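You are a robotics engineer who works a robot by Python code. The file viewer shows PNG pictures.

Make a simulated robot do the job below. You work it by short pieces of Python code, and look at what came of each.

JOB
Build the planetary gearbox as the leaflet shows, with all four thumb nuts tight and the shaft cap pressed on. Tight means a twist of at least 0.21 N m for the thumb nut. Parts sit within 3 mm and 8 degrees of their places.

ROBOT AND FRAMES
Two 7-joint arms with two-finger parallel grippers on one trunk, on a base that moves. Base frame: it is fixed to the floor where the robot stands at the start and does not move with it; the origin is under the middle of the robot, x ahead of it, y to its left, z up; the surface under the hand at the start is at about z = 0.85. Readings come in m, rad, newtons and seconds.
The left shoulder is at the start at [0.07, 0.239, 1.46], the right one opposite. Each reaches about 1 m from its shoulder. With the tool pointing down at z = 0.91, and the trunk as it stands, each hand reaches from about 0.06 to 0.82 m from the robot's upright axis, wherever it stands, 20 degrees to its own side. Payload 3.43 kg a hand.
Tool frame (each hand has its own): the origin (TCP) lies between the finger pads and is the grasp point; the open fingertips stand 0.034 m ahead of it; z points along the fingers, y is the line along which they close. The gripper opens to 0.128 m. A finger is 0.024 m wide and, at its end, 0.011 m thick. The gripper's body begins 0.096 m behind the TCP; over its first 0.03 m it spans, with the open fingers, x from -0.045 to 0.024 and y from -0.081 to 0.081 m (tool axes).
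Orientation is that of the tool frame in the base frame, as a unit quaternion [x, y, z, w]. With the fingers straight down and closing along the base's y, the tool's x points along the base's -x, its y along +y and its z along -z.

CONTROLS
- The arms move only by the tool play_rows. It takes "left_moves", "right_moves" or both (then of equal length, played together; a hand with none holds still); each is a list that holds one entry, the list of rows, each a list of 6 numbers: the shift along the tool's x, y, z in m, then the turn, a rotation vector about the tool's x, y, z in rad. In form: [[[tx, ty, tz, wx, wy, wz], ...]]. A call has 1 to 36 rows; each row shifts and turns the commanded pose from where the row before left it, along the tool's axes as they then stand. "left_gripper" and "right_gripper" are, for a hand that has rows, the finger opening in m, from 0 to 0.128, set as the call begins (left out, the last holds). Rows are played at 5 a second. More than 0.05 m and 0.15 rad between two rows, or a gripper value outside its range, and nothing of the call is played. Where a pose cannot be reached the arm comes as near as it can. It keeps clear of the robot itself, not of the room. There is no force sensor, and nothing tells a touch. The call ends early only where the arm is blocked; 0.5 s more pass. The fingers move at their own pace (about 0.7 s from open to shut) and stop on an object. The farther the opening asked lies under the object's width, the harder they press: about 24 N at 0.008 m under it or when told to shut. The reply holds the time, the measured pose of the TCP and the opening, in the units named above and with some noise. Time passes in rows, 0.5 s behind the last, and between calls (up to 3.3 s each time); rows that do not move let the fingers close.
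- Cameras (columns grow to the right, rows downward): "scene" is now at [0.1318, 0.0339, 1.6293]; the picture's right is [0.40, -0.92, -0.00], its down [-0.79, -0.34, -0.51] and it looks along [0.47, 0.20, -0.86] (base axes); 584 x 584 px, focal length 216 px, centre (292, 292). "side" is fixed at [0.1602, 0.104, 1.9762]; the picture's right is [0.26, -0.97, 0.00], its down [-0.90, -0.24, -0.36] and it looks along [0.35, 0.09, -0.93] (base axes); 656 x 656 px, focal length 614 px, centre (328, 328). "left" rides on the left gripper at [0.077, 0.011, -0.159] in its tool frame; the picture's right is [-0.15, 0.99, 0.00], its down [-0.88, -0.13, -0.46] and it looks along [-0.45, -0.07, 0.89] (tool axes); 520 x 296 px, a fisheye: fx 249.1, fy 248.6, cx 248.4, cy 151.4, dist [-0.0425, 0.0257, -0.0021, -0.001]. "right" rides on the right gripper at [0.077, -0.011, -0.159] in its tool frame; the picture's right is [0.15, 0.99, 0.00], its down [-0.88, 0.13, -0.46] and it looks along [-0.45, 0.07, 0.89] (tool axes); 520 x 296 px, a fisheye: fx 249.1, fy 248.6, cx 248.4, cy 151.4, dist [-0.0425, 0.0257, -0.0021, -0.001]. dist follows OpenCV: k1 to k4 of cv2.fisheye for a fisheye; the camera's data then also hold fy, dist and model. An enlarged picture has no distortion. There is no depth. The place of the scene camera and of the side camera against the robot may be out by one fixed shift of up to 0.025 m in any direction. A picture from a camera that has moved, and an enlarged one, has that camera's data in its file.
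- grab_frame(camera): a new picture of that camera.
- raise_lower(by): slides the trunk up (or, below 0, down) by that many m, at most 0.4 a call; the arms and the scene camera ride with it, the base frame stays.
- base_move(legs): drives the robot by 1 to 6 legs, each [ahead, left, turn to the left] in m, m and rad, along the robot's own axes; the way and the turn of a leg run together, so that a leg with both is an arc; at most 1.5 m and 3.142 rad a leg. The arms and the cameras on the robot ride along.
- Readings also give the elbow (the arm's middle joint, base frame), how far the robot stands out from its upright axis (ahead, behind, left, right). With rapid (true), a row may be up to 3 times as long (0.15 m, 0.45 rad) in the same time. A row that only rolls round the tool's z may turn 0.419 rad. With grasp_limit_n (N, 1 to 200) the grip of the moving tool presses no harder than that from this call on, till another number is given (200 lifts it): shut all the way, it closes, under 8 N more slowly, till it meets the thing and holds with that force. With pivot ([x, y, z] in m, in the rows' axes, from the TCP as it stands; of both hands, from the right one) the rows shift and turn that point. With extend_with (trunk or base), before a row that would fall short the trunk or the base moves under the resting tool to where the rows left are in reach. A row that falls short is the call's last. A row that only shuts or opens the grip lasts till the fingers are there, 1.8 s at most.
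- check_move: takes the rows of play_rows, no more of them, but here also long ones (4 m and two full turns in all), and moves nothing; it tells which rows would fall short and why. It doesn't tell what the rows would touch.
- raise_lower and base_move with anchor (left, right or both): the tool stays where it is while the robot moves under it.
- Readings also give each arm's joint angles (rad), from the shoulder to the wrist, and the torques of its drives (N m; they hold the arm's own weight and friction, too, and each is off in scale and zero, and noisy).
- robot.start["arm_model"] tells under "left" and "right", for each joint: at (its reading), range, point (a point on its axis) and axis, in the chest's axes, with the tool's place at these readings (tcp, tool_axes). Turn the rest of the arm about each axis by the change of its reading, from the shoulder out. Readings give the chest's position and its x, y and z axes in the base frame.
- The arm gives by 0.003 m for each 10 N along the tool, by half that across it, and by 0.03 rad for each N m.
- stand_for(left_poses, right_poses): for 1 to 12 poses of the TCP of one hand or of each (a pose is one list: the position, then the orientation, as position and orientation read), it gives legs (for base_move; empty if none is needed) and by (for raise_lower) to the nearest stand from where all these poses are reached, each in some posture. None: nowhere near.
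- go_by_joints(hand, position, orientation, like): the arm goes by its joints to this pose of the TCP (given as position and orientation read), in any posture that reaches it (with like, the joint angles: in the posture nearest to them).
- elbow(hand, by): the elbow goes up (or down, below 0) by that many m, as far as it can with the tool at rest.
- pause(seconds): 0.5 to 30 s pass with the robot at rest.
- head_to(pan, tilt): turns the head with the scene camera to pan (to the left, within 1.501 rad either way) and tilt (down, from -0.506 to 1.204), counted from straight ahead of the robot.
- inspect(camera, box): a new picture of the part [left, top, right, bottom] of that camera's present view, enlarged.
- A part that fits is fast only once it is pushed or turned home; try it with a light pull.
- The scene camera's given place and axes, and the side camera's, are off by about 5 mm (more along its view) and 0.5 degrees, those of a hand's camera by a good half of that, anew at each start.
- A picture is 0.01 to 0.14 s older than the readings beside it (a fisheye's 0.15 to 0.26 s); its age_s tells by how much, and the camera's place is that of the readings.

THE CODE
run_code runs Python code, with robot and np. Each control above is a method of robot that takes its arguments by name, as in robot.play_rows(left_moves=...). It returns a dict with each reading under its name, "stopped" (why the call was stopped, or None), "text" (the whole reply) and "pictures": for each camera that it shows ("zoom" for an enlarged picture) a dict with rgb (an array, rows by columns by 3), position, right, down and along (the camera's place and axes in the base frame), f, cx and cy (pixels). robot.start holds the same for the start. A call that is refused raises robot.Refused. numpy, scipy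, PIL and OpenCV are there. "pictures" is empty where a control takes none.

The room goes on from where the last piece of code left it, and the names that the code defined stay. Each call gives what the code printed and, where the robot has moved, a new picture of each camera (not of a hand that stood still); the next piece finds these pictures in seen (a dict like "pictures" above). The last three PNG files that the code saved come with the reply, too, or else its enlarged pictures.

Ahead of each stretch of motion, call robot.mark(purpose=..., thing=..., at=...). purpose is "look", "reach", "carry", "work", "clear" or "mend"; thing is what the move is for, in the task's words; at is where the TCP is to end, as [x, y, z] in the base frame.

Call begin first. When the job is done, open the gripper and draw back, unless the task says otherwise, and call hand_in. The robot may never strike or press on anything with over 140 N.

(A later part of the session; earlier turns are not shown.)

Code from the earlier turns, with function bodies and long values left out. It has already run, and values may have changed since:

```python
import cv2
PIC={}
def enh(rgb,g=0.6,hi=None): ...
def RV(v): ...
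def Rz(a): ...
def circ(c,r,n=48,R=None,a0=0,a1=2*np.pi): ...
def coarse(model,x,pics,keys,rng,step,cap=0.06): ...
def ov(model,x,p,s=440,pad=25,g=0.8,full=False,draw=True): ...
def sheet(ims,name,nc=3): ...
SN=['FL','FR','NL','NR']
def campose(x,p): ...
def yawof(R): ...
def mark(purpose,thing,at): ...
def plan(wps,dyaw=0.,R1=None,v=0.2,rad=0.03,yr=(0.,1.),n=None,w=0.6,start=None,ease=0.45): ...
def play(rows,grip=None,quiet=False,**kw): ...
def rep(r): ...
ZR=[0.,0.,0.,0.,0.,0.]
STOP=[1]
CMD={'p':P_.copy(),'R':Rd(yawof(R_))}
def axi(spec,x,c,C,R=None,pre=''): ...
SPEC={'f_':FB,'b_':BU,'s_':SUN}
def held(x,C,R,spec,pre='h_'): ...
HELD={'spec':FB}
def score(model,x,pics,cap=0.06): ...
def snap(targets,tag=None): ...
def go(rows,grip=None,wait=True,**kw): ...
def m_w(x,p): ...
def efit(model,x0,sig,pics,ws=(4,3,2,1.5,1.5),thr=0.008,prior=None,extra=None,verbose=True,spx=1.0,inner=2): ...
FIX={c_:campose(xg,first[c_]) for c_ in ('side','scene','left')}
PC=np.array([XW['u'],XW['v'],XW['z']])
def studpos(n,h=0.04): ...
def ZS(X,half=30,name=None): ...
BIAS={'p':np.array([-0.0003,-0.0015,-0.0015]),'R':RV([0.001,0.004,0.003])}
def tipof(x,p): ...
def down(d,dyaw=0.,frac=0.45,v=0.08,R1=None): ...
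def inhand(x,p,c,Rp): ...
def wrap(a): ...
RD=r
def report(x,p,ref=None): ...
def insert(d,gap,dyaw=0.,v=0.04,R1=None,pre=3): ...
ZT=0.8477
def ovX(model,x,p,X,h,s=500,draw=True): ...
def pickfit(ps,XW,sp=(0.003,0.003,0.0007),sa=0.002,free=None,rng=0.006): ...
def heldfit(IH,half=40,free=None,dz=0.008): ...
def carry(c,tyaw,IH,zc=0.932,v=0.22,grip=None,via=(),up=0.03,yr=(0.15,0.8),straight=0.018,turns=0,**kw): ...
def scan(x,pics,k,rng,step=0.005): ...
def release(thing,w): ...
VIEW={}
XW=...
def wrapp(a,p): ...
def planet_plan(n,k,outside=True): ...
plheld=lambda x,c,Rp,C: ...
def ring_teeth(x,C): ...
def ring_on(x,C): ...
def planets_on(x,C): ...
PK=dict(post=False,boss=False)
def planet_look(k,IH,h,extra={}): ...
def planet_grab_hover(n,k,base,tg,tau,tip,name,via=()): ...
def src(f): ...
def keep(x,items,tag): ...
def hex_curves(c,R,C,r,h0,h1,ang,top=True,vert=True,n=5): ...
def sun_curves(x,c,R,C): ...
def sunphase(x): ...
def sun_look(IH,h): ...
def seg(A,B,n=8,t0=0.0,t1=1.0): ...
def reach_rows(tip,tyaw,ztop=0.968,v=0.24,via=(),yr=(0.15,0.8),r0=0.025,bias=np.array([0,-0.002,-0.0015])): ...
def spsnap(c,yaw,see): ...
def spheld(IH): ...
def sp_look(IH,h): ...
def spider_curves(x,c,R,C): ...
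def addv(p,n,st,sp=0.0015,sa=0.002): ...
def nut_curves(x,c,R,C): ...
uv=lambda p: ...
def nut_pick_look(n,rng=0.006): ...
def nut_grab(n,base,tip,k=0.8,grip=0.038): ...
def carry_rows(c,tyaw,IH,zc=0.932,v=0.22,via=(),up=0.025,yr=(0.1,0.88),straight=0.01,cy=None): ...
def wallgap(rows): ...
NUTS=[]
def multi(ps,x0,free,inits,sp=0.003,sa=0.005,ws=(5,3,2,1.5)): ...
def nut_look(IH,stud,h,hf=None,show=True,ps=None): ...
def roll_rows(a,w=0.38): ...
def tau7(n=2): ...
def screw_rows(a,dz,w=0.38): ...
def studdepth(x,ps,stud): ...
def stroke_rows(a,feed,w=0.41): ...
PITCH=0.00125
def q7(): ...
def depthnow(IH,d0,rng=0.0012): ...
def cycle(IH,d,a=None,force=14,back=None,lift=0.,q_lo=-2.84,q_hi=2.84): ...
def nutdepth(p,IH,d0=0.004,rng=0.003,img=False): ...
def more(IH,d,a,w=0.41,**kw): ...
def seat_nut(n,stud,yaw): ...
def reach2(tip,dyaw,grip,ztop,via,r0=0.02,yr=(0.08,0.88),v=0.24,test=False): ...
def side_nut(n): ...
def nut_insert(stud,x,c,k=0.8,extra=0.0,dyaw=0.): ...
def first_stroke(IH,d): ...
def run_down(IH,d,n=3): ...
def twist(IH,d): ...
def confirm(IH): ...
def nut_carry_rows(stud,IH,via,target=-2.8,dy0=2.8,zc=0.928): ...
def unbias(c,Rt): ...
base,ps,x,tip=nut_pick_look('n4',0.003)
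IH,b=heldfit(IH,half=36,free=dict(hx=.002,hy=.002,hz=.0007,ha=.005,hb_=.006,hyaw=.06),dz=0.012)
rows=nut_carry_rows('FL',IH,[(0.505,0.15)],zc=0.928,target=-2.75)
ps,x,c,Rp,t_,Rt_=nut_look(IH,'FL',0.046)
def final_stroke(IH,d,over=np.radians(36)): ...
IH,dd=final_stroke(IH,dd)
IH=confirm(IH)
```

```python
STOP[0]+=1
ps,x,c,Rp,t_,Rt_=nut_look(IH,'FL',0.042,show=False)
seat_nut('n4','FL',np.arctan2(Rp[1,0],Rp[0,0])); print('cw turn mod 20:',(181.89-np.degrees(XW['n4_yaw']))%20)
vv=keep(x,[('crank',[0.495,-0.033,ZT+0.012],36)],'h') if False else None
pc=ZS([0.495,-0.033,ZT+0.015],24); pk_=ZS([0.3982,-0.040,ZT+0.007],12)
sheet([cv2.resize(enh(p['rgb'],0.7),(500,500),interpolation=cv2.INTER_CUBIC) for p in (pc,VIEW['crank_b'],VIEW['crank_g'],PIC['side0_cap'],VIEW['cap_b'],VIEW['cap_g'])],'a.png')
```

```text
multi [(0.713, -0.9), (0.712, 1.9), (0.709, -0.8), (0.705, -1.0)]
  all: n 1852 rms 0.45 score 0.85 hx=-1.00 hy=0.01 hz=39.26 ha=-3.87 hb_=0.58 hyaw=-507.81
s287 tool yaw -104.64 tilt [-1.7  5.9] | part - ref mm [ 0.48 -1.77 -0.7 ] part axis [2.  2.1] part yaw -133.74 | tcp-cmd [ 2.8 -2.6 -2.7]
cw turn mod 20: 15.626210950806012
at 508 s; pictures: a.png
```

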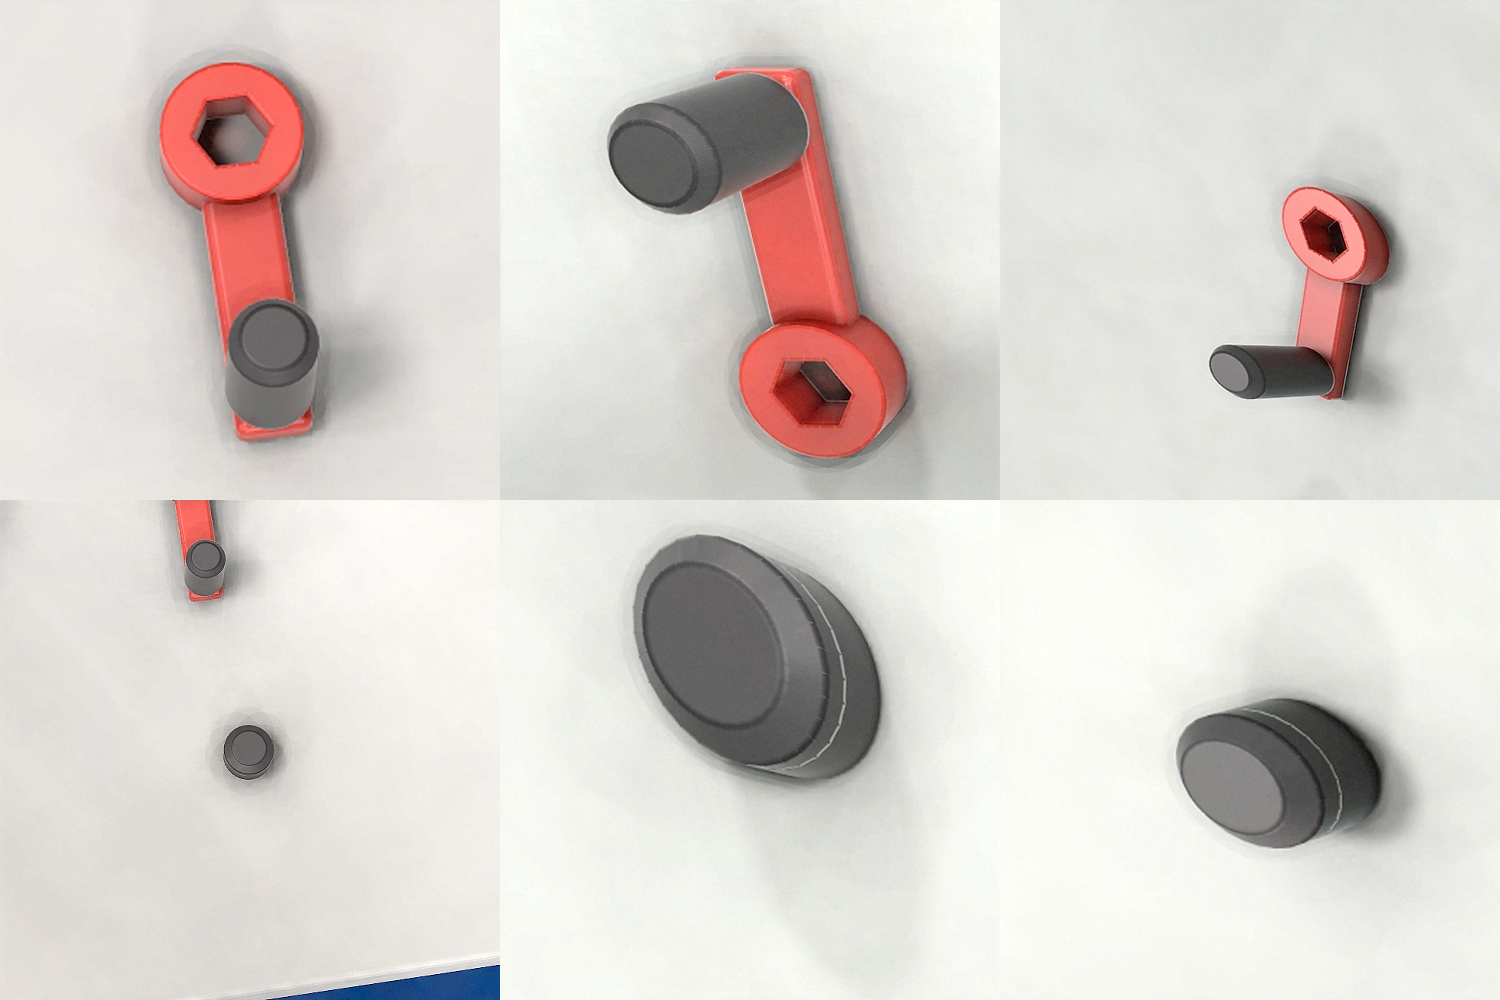

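```python
def crank_curves(x,c,R,C):
    # part frame: hub at the origin, arm along +x
    c=np.asarray(c,float)
    cs,occ=axi([('c','r','h'),('o',('r',-0.0003),0,('h',-0.001))],x,c,C,R,'r_')
    cs+=hex_curves(c,R,C,x['r_rx'],0,x['r_h'],np.pi/6,vert=False,n=5)
    kc=c+R@[x['r_L'],0,0]
    a_,b_=axi([('c','kt','kh',24),('s','kr',0.012,('kh',-0.004)),('c','kr',('kh',-0.002),28),('o',('kr',-0.0003),0.004,('kh',-0.0025))],x,kc,C,R,'r_'); cs+=a_; occ+=b_
    for s in (1,-1):
        P,T=seg([0.015,s*x['r_w'],x['r_ha']],[0.038,s*x['r_w'],x['r_ha']],12); cs.append((c+P@R.T,T@R.T))
    return cs,occ
SPEC['CR']=lambda x,C: crank_curves(x,[x['r_u'],x['r_v'],x['r_z']],RV([x['r_a'],x['r_b'],0])@Rz(x['r_yaw']),C)
CAPSPEC=[('c','rt','h',28),('c','r','h2',36),('s','r',0.001,('h2',-0.001)),('n','r','h3'),('o',('r',-0.0003),0,('h2',-0.0003)),('o',('rt',-0.0003),0,('h',-0.0005))]
cap_curves=lambda x,c,R,C: axi(CAPSPEC,x,np.asarray(c,float),C,R,'q_')
SPEC['CP']=lambda x,C: cap_curves(x,[x['q_u'],x['q_v'],x['q_z']],RV([x['q_a'],x['q_b'],0]),C)
XW.update(r_u=0.518,r_v=-0.0331,r_z=ZT,r_a=0.,r_b=0.,r_yaw=np.pi,r_r=0.0128,r_h=0.0114,r_rx=0.0074,r_L=0.0465,r_kt=0.0057,r_kr=0.008,r_kh=0.037,r_w=0.0068,r_ha=0.006,
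          q_u=0.3982,q_v=-0.040,q_z=ZT,q_a=0.,q_b=0.,q_rt=0.007,q_r=0.010,q_h=0.0135,q_h2=0.011,q_h3=0.007)
pp=[]; y=dict(XW); sig={}
qa=addv(pc,'CR','ws',0.0003,0.0003); qb=addv(VIEW['crank_b'],'CR','w0'); qc=addv(VIEW['crank_g'],'CR','w1')
qd=addv(PIC['side0_cap'],'CP','ws',0.0003,0.0003); qe=addv(VIEW['cap_b'],'CP','w0'); qf=addv(VIEW['cap_g'],'CP','w1')
if 'Ct' not in qd: qd['Ct'],qd['Rt']=FIX['side']
y=coarse(m_w,y,[qa],['r_u','r_v'],[.002,.002],[.0002,.0002]); y=coarse(m_w,y,[qd],['q_u','q_v'],[.002,.002],[.0002,.0002]); y0=dict(y)
for st,qs in (('w0',[qb,qe]),('w1',[qc,qf])): y=coarse(m_w,y,qs,[st+'_x',st+'_y'],[.004,.004],[.0002,.0002])
sig.update(r_u=.002,r_v=.002,r_yaw=.03,r_r=.0005,r_h=.001,r_rx=.0005,r_L=.001,r_kt=.0005,r_kr=.0005,r_kh=.002,r_w=.0005,r_ha=.001,q_u=.002,q_v=.002,q_rt=.0005,q_r=.0005,q_h=.001,q_h2=.001,q_h3=.001)
y=efit(m_w,y,sig,pp,ws=(6,4,3,2),prior=y0,verbose=False); print({k:round(y[k]*1e3,2) for k in sig},y['_rms'])
sheet([ov(m_w,y,q,500,pad=20) for q in pp],'a.png')
```

```text
{'ws_x': -0.01, 'ws_y': 0.02, 'ws_z': -0.03, 'ws_a': 0.03, 'ws_b': 0.07, 'ws_c': 0.02, 'w0_x': -0.66, 'w0_y': -0.18, 'w0_z': 1.2, 'w0_a': 0.17, 'w0_b': -2.6, 'w0_c': -0.48, 'w1_x': 1.42, 'w1_y': -0.27, 'w1_z': 0.9, 'w1_a': 1.41, 'w1_b': 1.12, 'w1_c': -0.53, 'r_u': 518.15, 'r_v': -33.22, 'r_yaw': 3136.49, 'r_r': 12.93, 'r_h': 10.81, 'r_rx': 7.22, 'r_L': 47.2, 'r_kt': 5.82, 'r_kr': 7.93, 'r_kh': 38.33, 'r_w': 6.4, 'r_ha': 6.51, 'q_u': 397.7, 'q_v': -39.88, 'q_rt': 6.82, 'q_r': 9.87, 'q_h': 13.51, 'q_h2': 10.51, 'q_h3': 6.68} 0.535887027687646
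at 508 s; pictures: a.png
```

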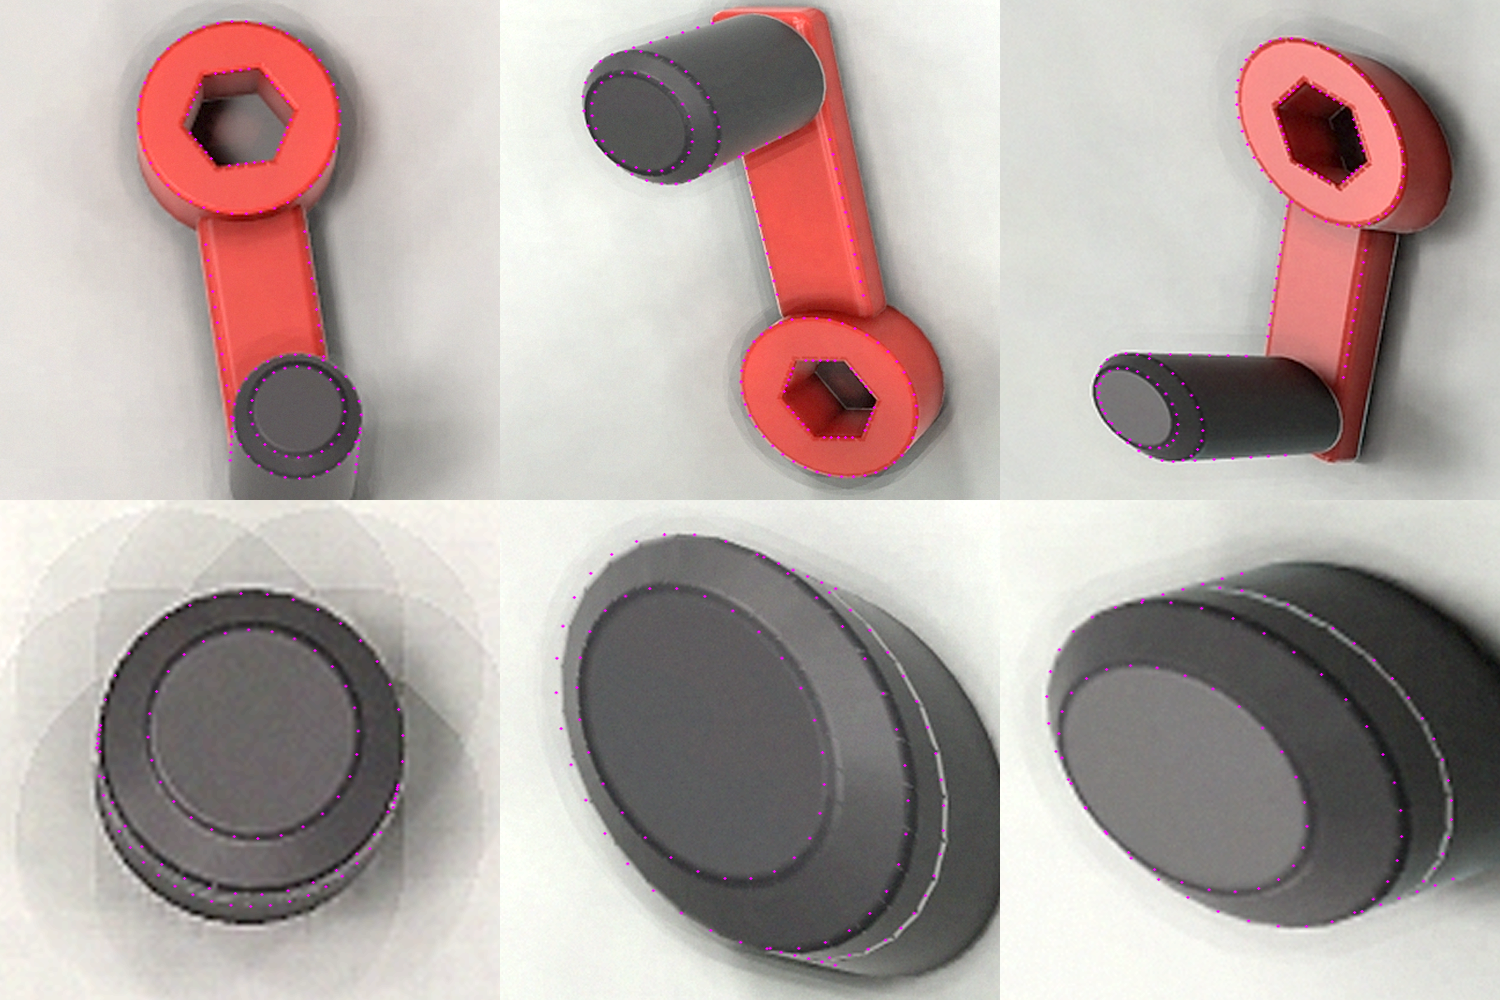

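```python
for k in y:
    if k[:2] in ('r_','q_'): XW[k]=y[k]
XW['r_h']=0.011
print('t',RD['time_s'],'open',RD['right_opening'],'cmd',CMD['p'],np.degrees(yawof(CMD['R'])),NUTS)
CRK=np.array([XW['r_u'],XW['r_v'],ZT])
BIAS['p']=np.array([0.001,-0.002,-0.0015]); BIAS['R']=RV([0.001,0.002,0.0])
rows=reach2(CRK+[0,0,0.024],wrap(XW['r_yaw']-np.pi-yawof(CMD['R'])),None,0.976,[],r0=0.012,yr=(0.1,0.8),test=True)
assert 'every row' in robot.check_move(right_moves=[rows])['text']
r=release('thumb nut 4',0.040)
mark('reach','crank',CRK+[0,0,0.0365])
r=go(rows)
def crank_pick_look(rng=0.006,free=None):
    ps=snap([(CRK+[0,0,0.011],34),(CRK+[-0.03,0,0.02],60)])
    for p in ps: p['see']=['CR']
    x=pickfit(ps,XW,sp=(.003,.003,.002),sa=0.003,free=dict({'r_yaw':0.005},**(free or {})),rng=rng); tip,Rt_=tipof(x,ps[0]); print('tip - part',(tip-CRK)*1e3,'yaw',np.degrees(yawof(Rt_)))
    BIAS['p']=tip+[0,0,0.034]-CMD['p']; sheet([ov(m_w,x,p,600,pad=30) for p in ps],'a.png'); return ps,x,tip
ps,x,tip=crank_pick_look(free=dict(r_rx=.0002,r_r=.0001,r_w=.0003,r_kt=.0002))
```

```text
t 508.3 open 0.0269 cmd [ 0.5149 -0.2621  0.9478] -105.15836578294633 ['n1', 'n2', 'n3', 'n4']
rows 21 elbow min v -0.430 min z 1.270 end [ 0.458 -0.341  1.27 ] q [ 0.67  1.14 -1.48  2.23  0.81 -1.25  1.46]
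every row is in reach 0.23614096574909954
rows 21 elbow min v -0.430 min z 1.270 end [ 0.457 -0.342  1.27 ] q [ 0.67  1.14 -1.48  2.22  0.81 -1.25  1.46]
t 514.5 cmd [ 0.5171 -0.0312  0.9072] read-cmd mm [0.5 0.4 1.3] yaw -0.3 rot mrad [-4.  3. -2.] open 0.0396
   elbow [ 0.454 -0.34   1.267] chest z 1.4343 q [0.653, 1.138, -1.459, 2.234, 0.799, -1.26, 1.468] tau [10.76, 13.72, 7.02, 5.39, -0.03, -0.08, -0.09]
fit n 247 rms 0.39 score 0.98 cam [-1.4, 1.2, 0.9, -1.0, -1.3, -0.5] r_yaw=3138.23 r_rx=7.10 r_r=13.01 r_w=6.80 r_kt=5.65
tip - part [-1.2153  0.9588 24.9792] yaw -0.3223525034533496
at 514 s; pictures: scene, right, side, a.png
```

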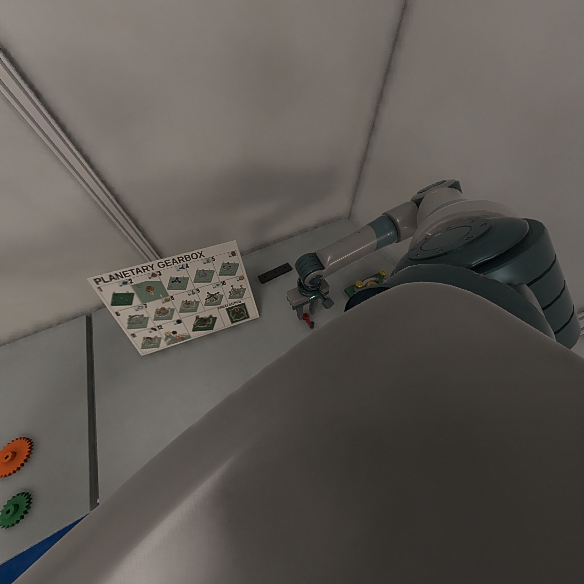

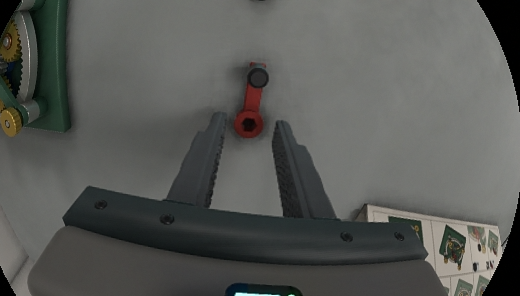

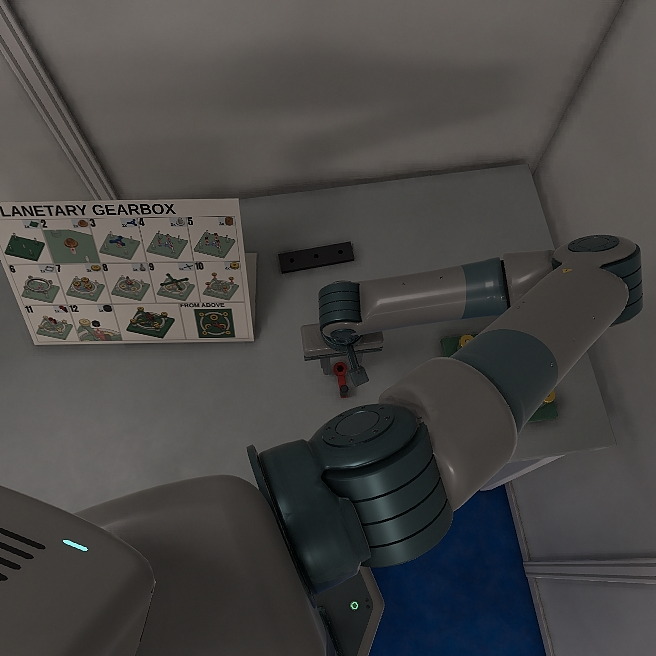

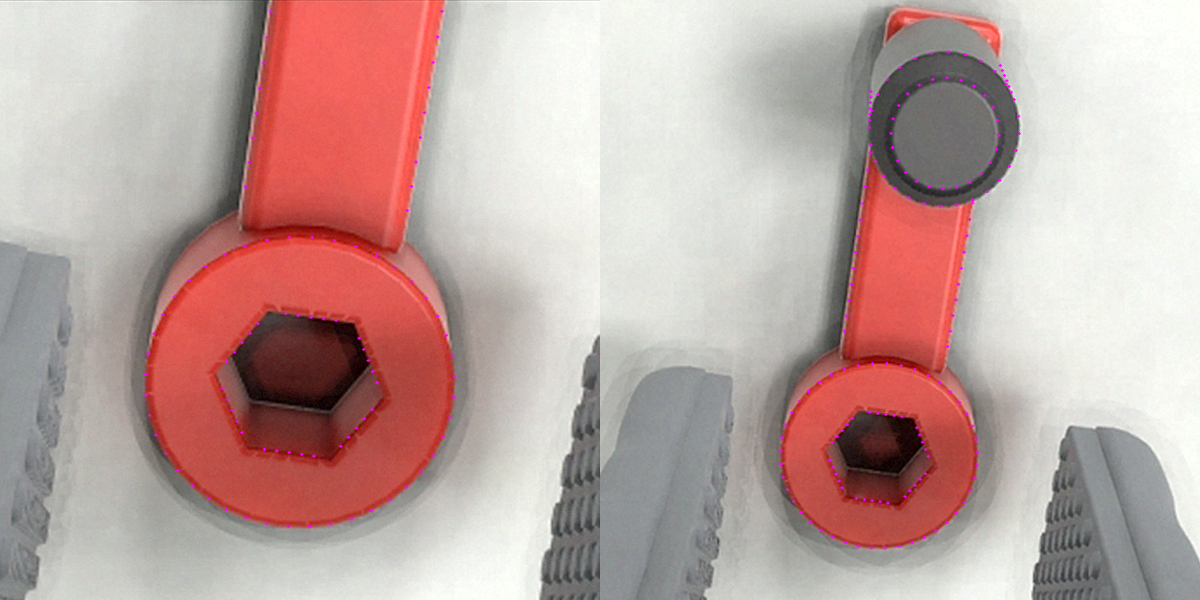

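```python
for k in ('r_rx','r_r','r_w','r_kt','r_yaw'): XW[k]=x[k]
d=CRK+[0,0,0.0028]-tip; d[:2]*=0.75
r=go(down(d),grip=0.035)
ps,x,tip=crank_pick_look(0.003); assert np.linalg.norm((tip-CRK)[:2])<0.0025 and 0.0008<(tip-CRK)[2]<0.0045
IH=inhand(x,ps[0],CRK,Rz(x['r_yaw'])); print(IH); IH['hy']=0.; HELD['fn']=crank_curves
r=play([ZR],grip=0.0,grasp_limit_n=7)
def crank_held(IH):
    Rt=BIAS['R']@CMD['R']; c=CMD['p']+BIAS['p']+Rt@[IH['hx'],IH['hy'],IH['hz']]
    ps=snap([(c+[0,0,0.011],34),(c+Rt@[0.03,0,-0.02],60)],'h')
    for p in ps: p['see']=['H']
    y=dict(XW,**IH); y0=dict(y); y=coarse(m_w,y,ps[:1],['hx','hy'],[.002,.002],[.0002,.0002]); y=scan(y,ps,'hyaw',0.08,0.003)
    y=efit(m_w,y,dict(hx=.002,hy=.002,hz=.001,ha=.01,hb_=.02,hyaw=.04),ps,ws=(4,3,2,1.5),prior=y0); print('score',score(m_w,y,ps))
    sheet([ov(m_w,y,p,600,pad=30) for p in ps],'b.png'); return {k:y[k] for k in IH}
IH=crank_held(IH)
```

```text
rows 3 elbow min v -0.341 min z 1.260 end [ 0.455 -0.337  1.26 ] q [ 0.63  1.12 -1.47  2.18  0.77 -1.22  1.46]
t 516.2 cmd [ 0.5181 -0.0319  0.885 ] read-cmd mm [ 0.8 -0.6  0.2] yaw -0.3 rot mrad [1. 4. 8.] open 0.0349
   elbow [ 0.457 -0.335  1.261] chest z 1.4391 q [0.625, 1.108, -1.478, 2.162, 0.768, -1.21, 1.445] tau [10.72, 14.0, 6.87, 5.69, -0.09, -0.12, -0.06]
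fit n 241 rms 0.41 score 0.97 cam [0.5, -0.1, -1.5, -0.3, -1.9, 1.8] r_yaw=3133.24
tip - part [0.4263 0.2124 1.4443] yaw -0.19048203995618274
{'hx': np.float64(0.00042547060655091106), 'hy': np.float64(-0.00021484495622809018), 'hz': np.float64(0.035444195339352606), 'ha': np.float64(0.0007162000258889511), 'hb_': np.float64(-0.00011079298646293481), 'hyaw': np.float64(3.1365679808955425)}
t 517.2 cmd [ 0.5181 -0.0319  0.885 ] read-cmd mm [-0.2  0.7 -0.4] yaw -0.3 rot mrad [-7. -3.  4.] open 0.0260
   elbow [ 0.454 -0.331  1.262] chest z 1.4391 q [0.623, 1.107, -1.478, 2.168, 0.757, -1.218, 1.454] tau [10.51, 13.22, 6.25, 5.71, -0.09, -0.2, -0.08]
n 227 rms 0.41 hx=0.43(0.12) hy=-0.04(0.03) hz=35.48(0.23) ha=0.28(1.91) hb_=-0.67(1.94) hyaw=3144.17(1.10)
score 0.9673063194255541
at 517 s; pictures: scene, right, side, a.png, b.png
```

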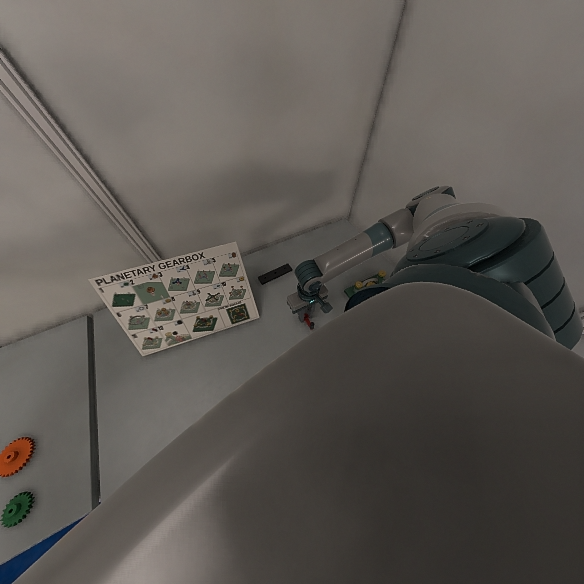

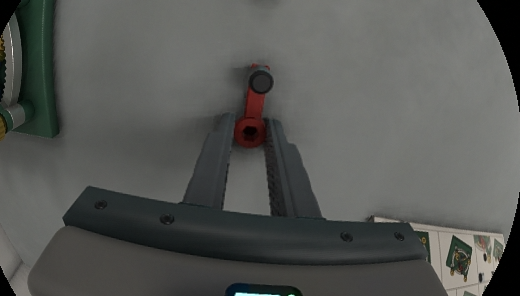

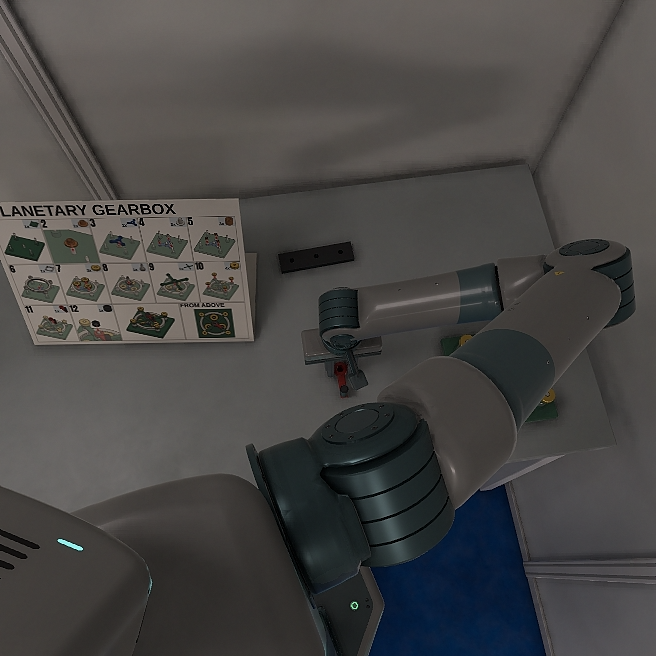

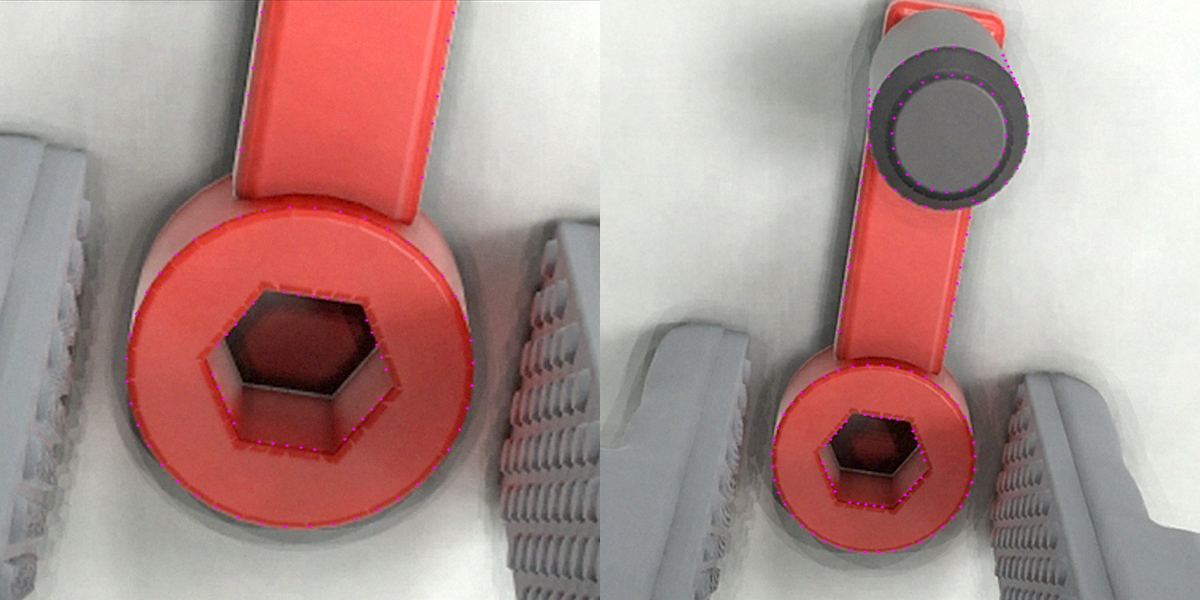

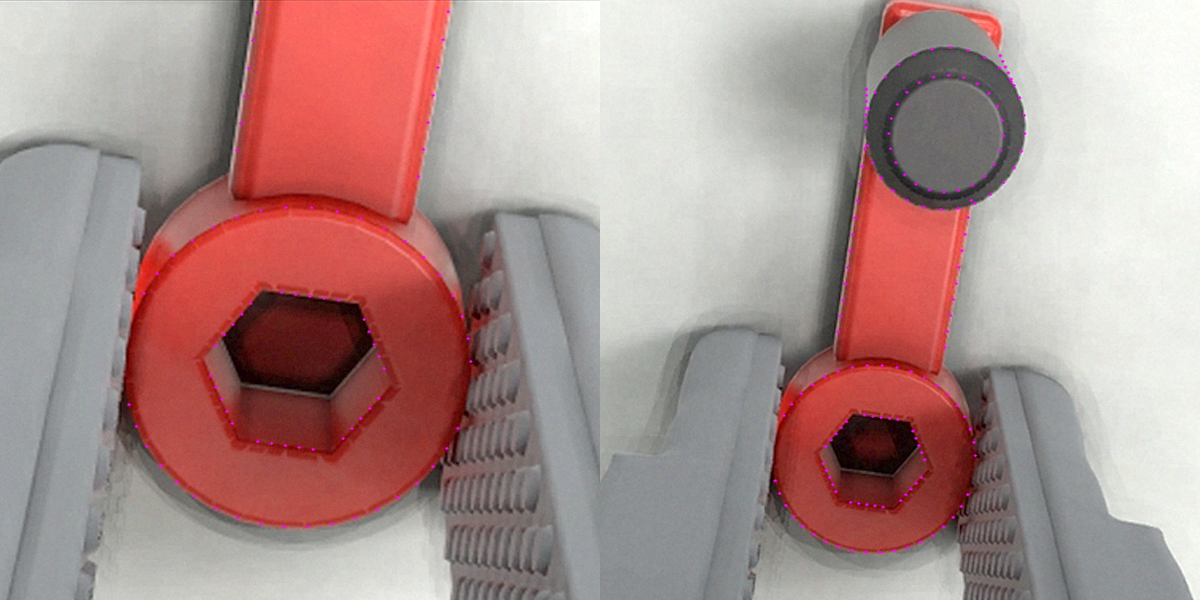

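```python
res=[]; ims=[]
for st in ('s260','s243','s216','s192'):
    qs=[dict(PIC[k]) for k in sorted(PIC) if k.startswith(st+'_') and k[len(st)+1:].isdigit()][1:]
    for q in qs: q['see']=['P','G','L','S','K']; q['pk']=PK
    x0=dict(XW); b0=BIAS['p'].copy()
    y=multi(qs,x0,dict(s_u=.0004,s_v=.0004,s_z=.0005,s_ax=.04,s_yaw=.01,s_a=.004,s_b=.004,c_yaw=.005,la0=.02,la1=.02,la2=.02,k_u=.0002,k_v=.0002),[(0,0,z,0,0,0) for z in (0,0.0015)])
    print(st,'vertex at %.1f deg'%np.degrees(y['s_yaw']+y['s_ax']),'teeth %.1f'%np.degrees(y['s_yaw']),'sun',((np.array([y['s_u'],y['s_v'],y['s_z']])-PC)*1e3).round(2),'tilt',round(y['s_a']*1e3,1),round(y['s_b']*1e3,1),'carrier %.2f'%np.degrees(y['c_yaw']),'score %.2f'%score(m_w,y,qs))
    res.append(y); ims.append(ovX(m_w,y,qs[0],PC+[0,0,0.07],45,450))
sheet(ims,'a.png',4)
```

```text
multi [(0.71, 0.0), (0.709, 0.1)]
s260 vertex at 12.4 deg teeth 22.7 sun [ 0.07 -0.4  15.65] tilt -6.6 -2.9 carrier -1.28 score 0.87
  multi [(0.685, 1.4), (0.684, 1.3)]
s243 vertex at 12.7 deg teeth 21.9 sun [ 0.11 -0.7  15.76] tilt -1.9 -3.4 carrier -1.34 score 0.84
  multi [(0.684, 1.7), (0.673, 1.4)]
s216 vertex at 12.9 deg teeth 22.8 sun [ 0.03 -0.07 15.8 ] tilt 1.0 -2.1 carrier -0.51 score 0.84
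  multi [(0.727, 0.2), (0.713, 0.8)]
s192 vertex at 16.3 deg teeth 22.6 sun [ 0.16 -0.29 15.8 ] tilt -6.7 -1.2 carrier -1.25 score 0.89
at 517 s; pictures: a.png
```

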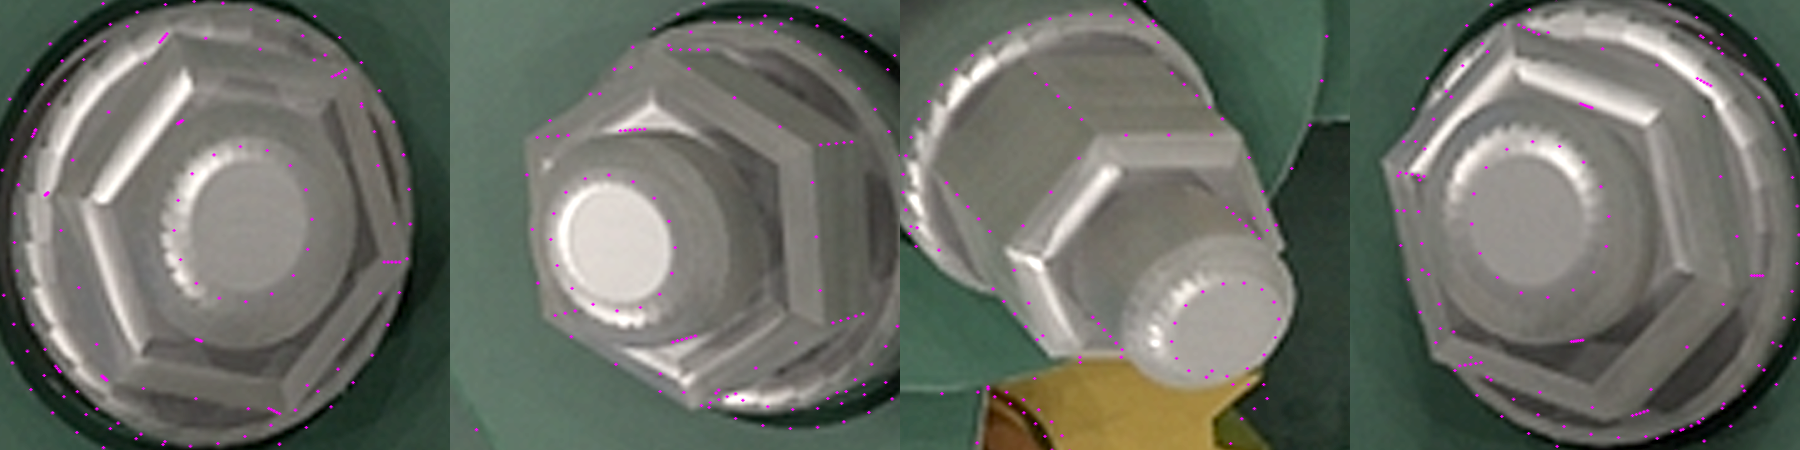

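```python
XW.update(s_ax=-np.radians(10),s_yaw=np.radians(22.7),s_u=PC[0]+0.0001,s_v=PC[1]-0.0003,s_z=PC[2]+0.0157,s_rt=0.0022,c_yaw=np.radians(-1.3))
RSEAT=np.array([XW['s_u'],XW['s_v'],XW['s_z']+XW['s_h2']]); RYAW=np.radians(-137.3)
mark('carry','crank',RSEAT+[0,0,IH['hz']])
BIAS['p']=np.array([0.0012,-0.0027,-0.002]); BIAS['R']=RV([0.001,0.0,0.0])
r=carry([RSEAT[0],RSEAT[1],0.9485],wrap(RYAW-IH['hyaw']),IH,zc=0.955,up=0.02,via=[(0.505,-0.12)],grasp_limit_n=22,straight=0.012)
def top_look(IH,h,ref,hf=None,extra=(),more={}):
    ps=snap([(PC+[0,0,h+0.006],36),(PC+[0,0,0.03],70)]+[(studpos(n,0.045),42) for n in SN])
    for p in ps: p['see']=['P','G','L','S','K','H']+NUTS+list(extra); p['pk']=PK
    free=dict(hf or dict(hx=.001,hy=.0005,hz=.0005,ha=.008,hb_=.02,hyaw=.02),s_u=.0003,s_v=.0003,s_yaw=.01,k_u=.0002,k_v=.0002,k_yaw=.002,g_u=.0002,g_v=.0002,g_yaw=.002,c_yaw=.005,la0=.02,la1=.02,la2=.02,**more)
    x=multi(ps,dict(XW,**IH),free,[(0,0,z,0,0,0) for z in (-0.0015,0,0.0015,0.003)])
    print('  all: n',x['_n'],'rms %.2f'%x['_rms'],'score %.2f'%score(m_w,x,ps),' '.join('%s=%.2f'%(k,x[k]*1e3) for k in list(free)[:9]+list(more)))
    c,Rp,t_,Rt_=report(x,ps[0],ref); sheet([ov(m_w,x,p,700,full=True) for p in ps[:2]],'a.png'); return ps,x,c,Rp,t_,Rt_
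ps,x,c,Rp,t_,Rt_=top_look(IH,0.085,RSEAT)
```

```text
rows 11 elbow min v -0.433 min z 1.267 end [ 0.298 -0.433  1.501] q [ 0.61  1.83 -1.61  2.13  1.12 -0.64  0.04]
t 520.6 cmd [ 0.4582 -0.3195  0.986 ] read-cmd mm [-1.4 -3.2  0.1] yaw 42.6 rot mrad [-2.  2.  1.] open 0.0251
   elbow [ 0.3   -0.43   1.501] chest z 1.4398 q [0.606, 1.826, -1.613, 2.121, 1.127, -0.634, 0.033] tau [1.72, 20.7, 6.04, 2.0, -0.02, -0.04, -0.1]
  multi [(0.764, 1.8), (0.764, 1.8), (0.763, 1.9), (0.761, 1.8)]
  all: n 2645 rms 0.50 score 0.91 hx=0.59 hy=-0.03 hz=35.25 ha=-1.88 hb_=-0.58 hyaw=3143.84 s_u=459.04 s_v=-322.37 s_yaw=405.97
s295 tool yaw 42.69 tilt [-4.4  1.5] | part - ref mm [-1.98 -1.06 22.9 ] part axis [2.4 2.6] part yaw -137.18 | tcp-cmd [-0.6 -3.5 -0.6]
at 521 s; pictures: scene, right, side, a.png
```

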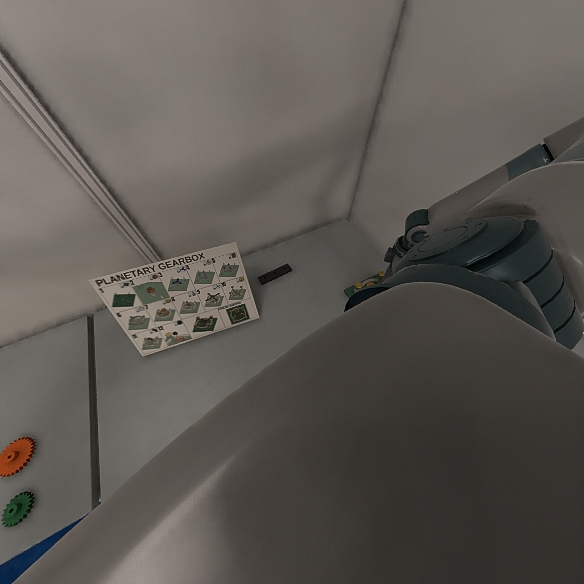

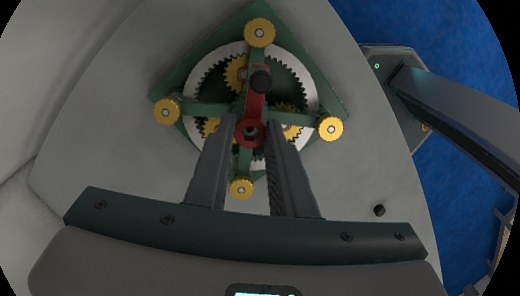

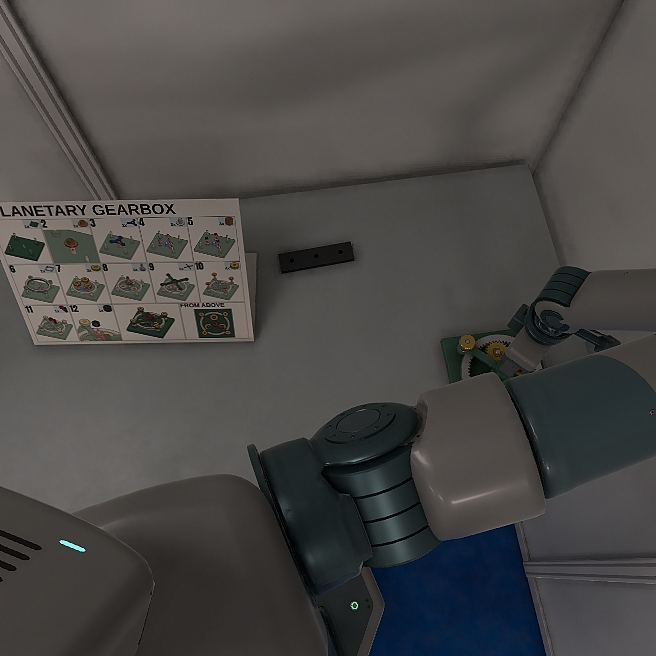

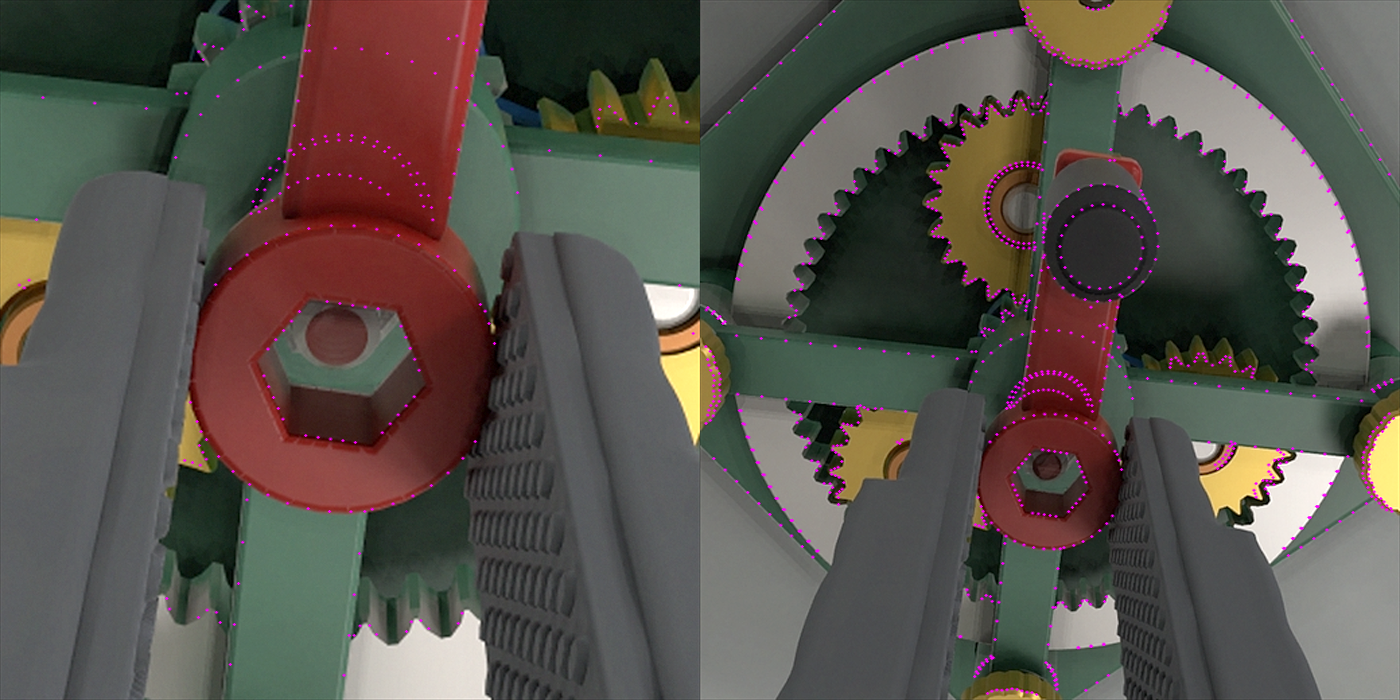

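```python
_cc0=crank_curves
def crank_curves(x,c,R,C):
    cs,occ=_cc0(x,c,R,C); c=np.asarray(c,float)
    for rr_ in np.arange(0.016,0.05,0.005): occ.append(('cyl',c+R@[rr_,0,0],0.0066,0.0,0.005))
    return cs,occ
HELD['fn']=crank_curves
IH={k:x[k] for k in IH}
r=go(insert(np.array([0.0016,0.0008,-0.0088]),0.004,v=0.015))
ps,x,c,Rp,t_,Rt_=top_look(IH,0.076,RSEAT)
def tipfit(x,p):
    """the shaft's tip as seen through the held part, against that part"""
    C,R=campose(x,p); c,Rp=held(x,C,R,None); zt=XW['s_z']+XW['s_h']
    def m(z,p): return C,R,[circ(np.array([z['tu'],z['tv'],zt]),z['tr'],32)],[]
    z=dict(x,tu=XW['s_u'],tv=XW['s_v'],tr=0.0023); z=coarse(m,z,[p],['tu','tv'],[.001,.001],[.0001,.0001]); z=efit(m,z,dict(tu=.001,tv=.001,tr=.0002),[p],ws=(3,2),verbose=False)
    print('  part - tip',((c[:2]-[z['tu'],z['tv']])*1e3).round(2),'r %.2f'%(z['tr']*1e3)); sheet([ovX(m,z,p,[z['tu'],z['tv'],zt],90,600)],'b.png'); return c[:2]-[z['tu'],z['tv']]
e2=tipfit(x,ps[0])
```

```text
rows 6 elbow min v -0.434 min z 1.494 end [ 0.303 -0.434  1.494] q [ 0.61  1.81 -1.62  2.11  1.11 -0.63  0.05]
t 522.5 cmd [ 0.4598 -0.3187  0.9772] read-cmd mm [ 1.7 -1.4 -0.2] yaw 42.6 rot mrad [-2.  2.  1.] open 0.0251
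   elbow [ 0.307 -0.434  1.496] chest z 1.4398 q [0.604, 1.801, -1.614, 2.105, 1.115, -0.634, 0.049] tau [2.16, 20.59, 6.23, 1.93, 0.02, -0.03, -0.08]
  multi [(0.77, 1.6), (0.768, 1.8), (0.766, 1.8), (0.766, 1.8)]
  all: n 2484 rms 0.52 score 0.93 hx=0.72 hy=-0.10 hz=35.13 ha=-1.73 hb_=3.20 hyaw=3142.78 s_u=458.92 s_v=-321.88 s_yaw=399.94
s297 tool yaw 42.72 tilt [-4.2  1.5] | part - ref mm [ 2.32  0.94 14.07] part axis [5.  5.1] part yaw -137.21 | tcp-cmd [ 2.2 -2.1 -0.8]
  part - tip [1.94 0.6 ] r 2.33
at 523 s; pictures: scene, right, side, a.png, b.png
```

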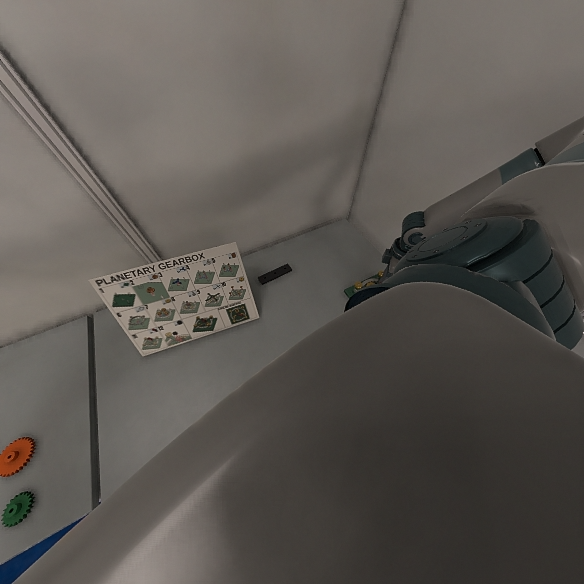

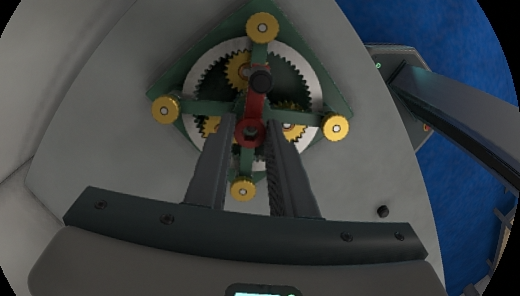

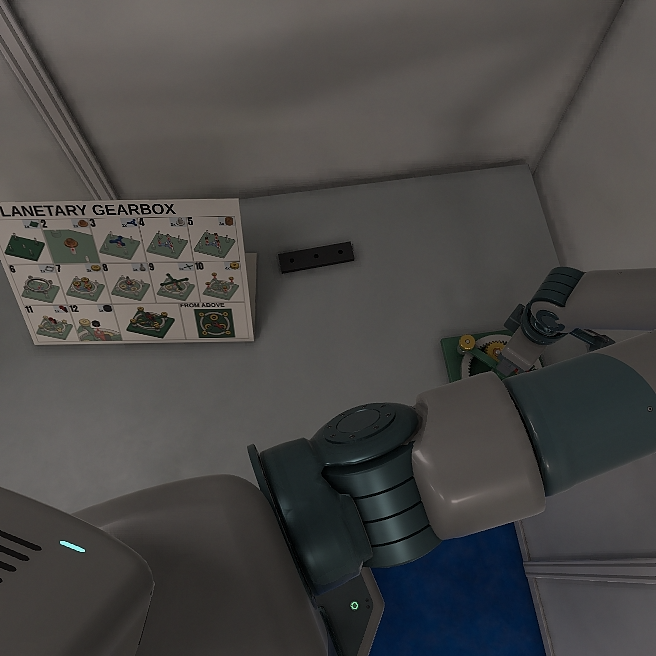

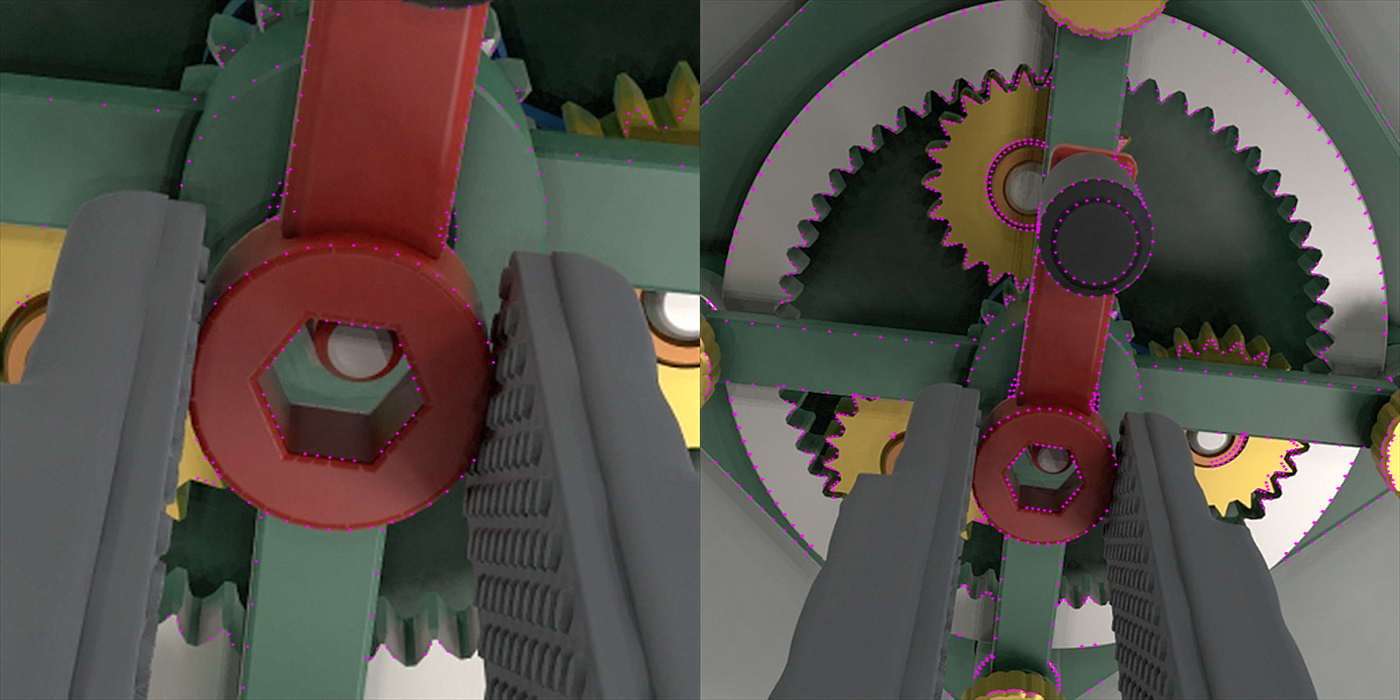

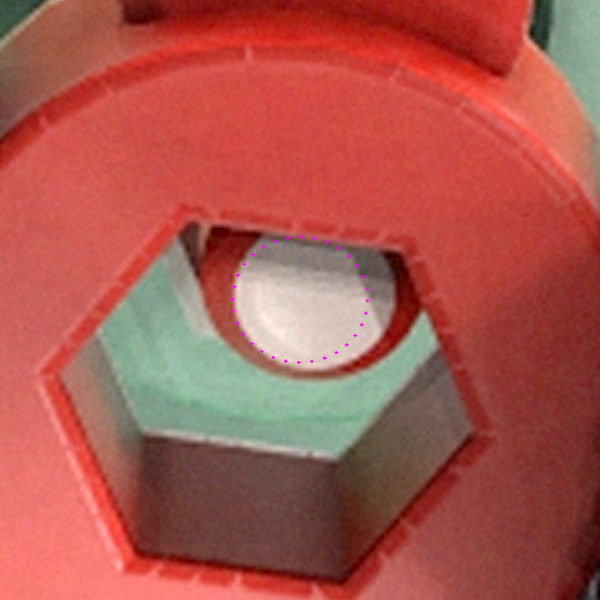

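```python
IH={k:x[k] for k in IH}
r=go(plan([CMD['p']+[-0.0009,-0.0003,-0.0016]],n=3,ease=0))
ps,x,c,Rp,t_,Rt_=top_look(IH,0.075,RSEAT)
```

```text
rows 3 elbow min v -0.434 min z 1.492 end [ 0.304 -0.434  1.492] q [ 0.6   1.8  -1.62  2.1   1.11 -0.63  0.05]
t 523.8 cmd [ 0.4589 -0.319   0.9756] read-cmd mm [ 2.2 -2.7 -1. ] yaw 42.6 rot mrad [-2. -0.  1.] open 0.0251
   elbow [ 0.307 -0.434  1.496] chest z 1.4398 q [0.602, 1.799, -1.618, 2.101, 1.112, -0.628, 0.051] tau [1.95, 20.98, 5.96, 1.79, -0.05, -0.08, -0.1]
  multi [(0.777, 2.0), (0.777, 2.0), (0.775, 1.9), (0.774, 1.6)]
  all: n 2426 rms 0.49 score 0.92 hx=0.65 hy=-0.08 hz=35.12 ha=-0.21 hb_=1.01 hyaw=3143.46 s_u=459.18 s_v=-322.49 s_yaw=403.07
s299 tool yaw 42.71 tilt [-3.8  1.2] | part - ref mm [ 1.43  0.25 12.83] part axis [2.1 4.4] part yaw -137.18 | tcp-cmd [ 2.1 -2.6 -0.4]
at 524 s; pictures: scene, side, a.png
```

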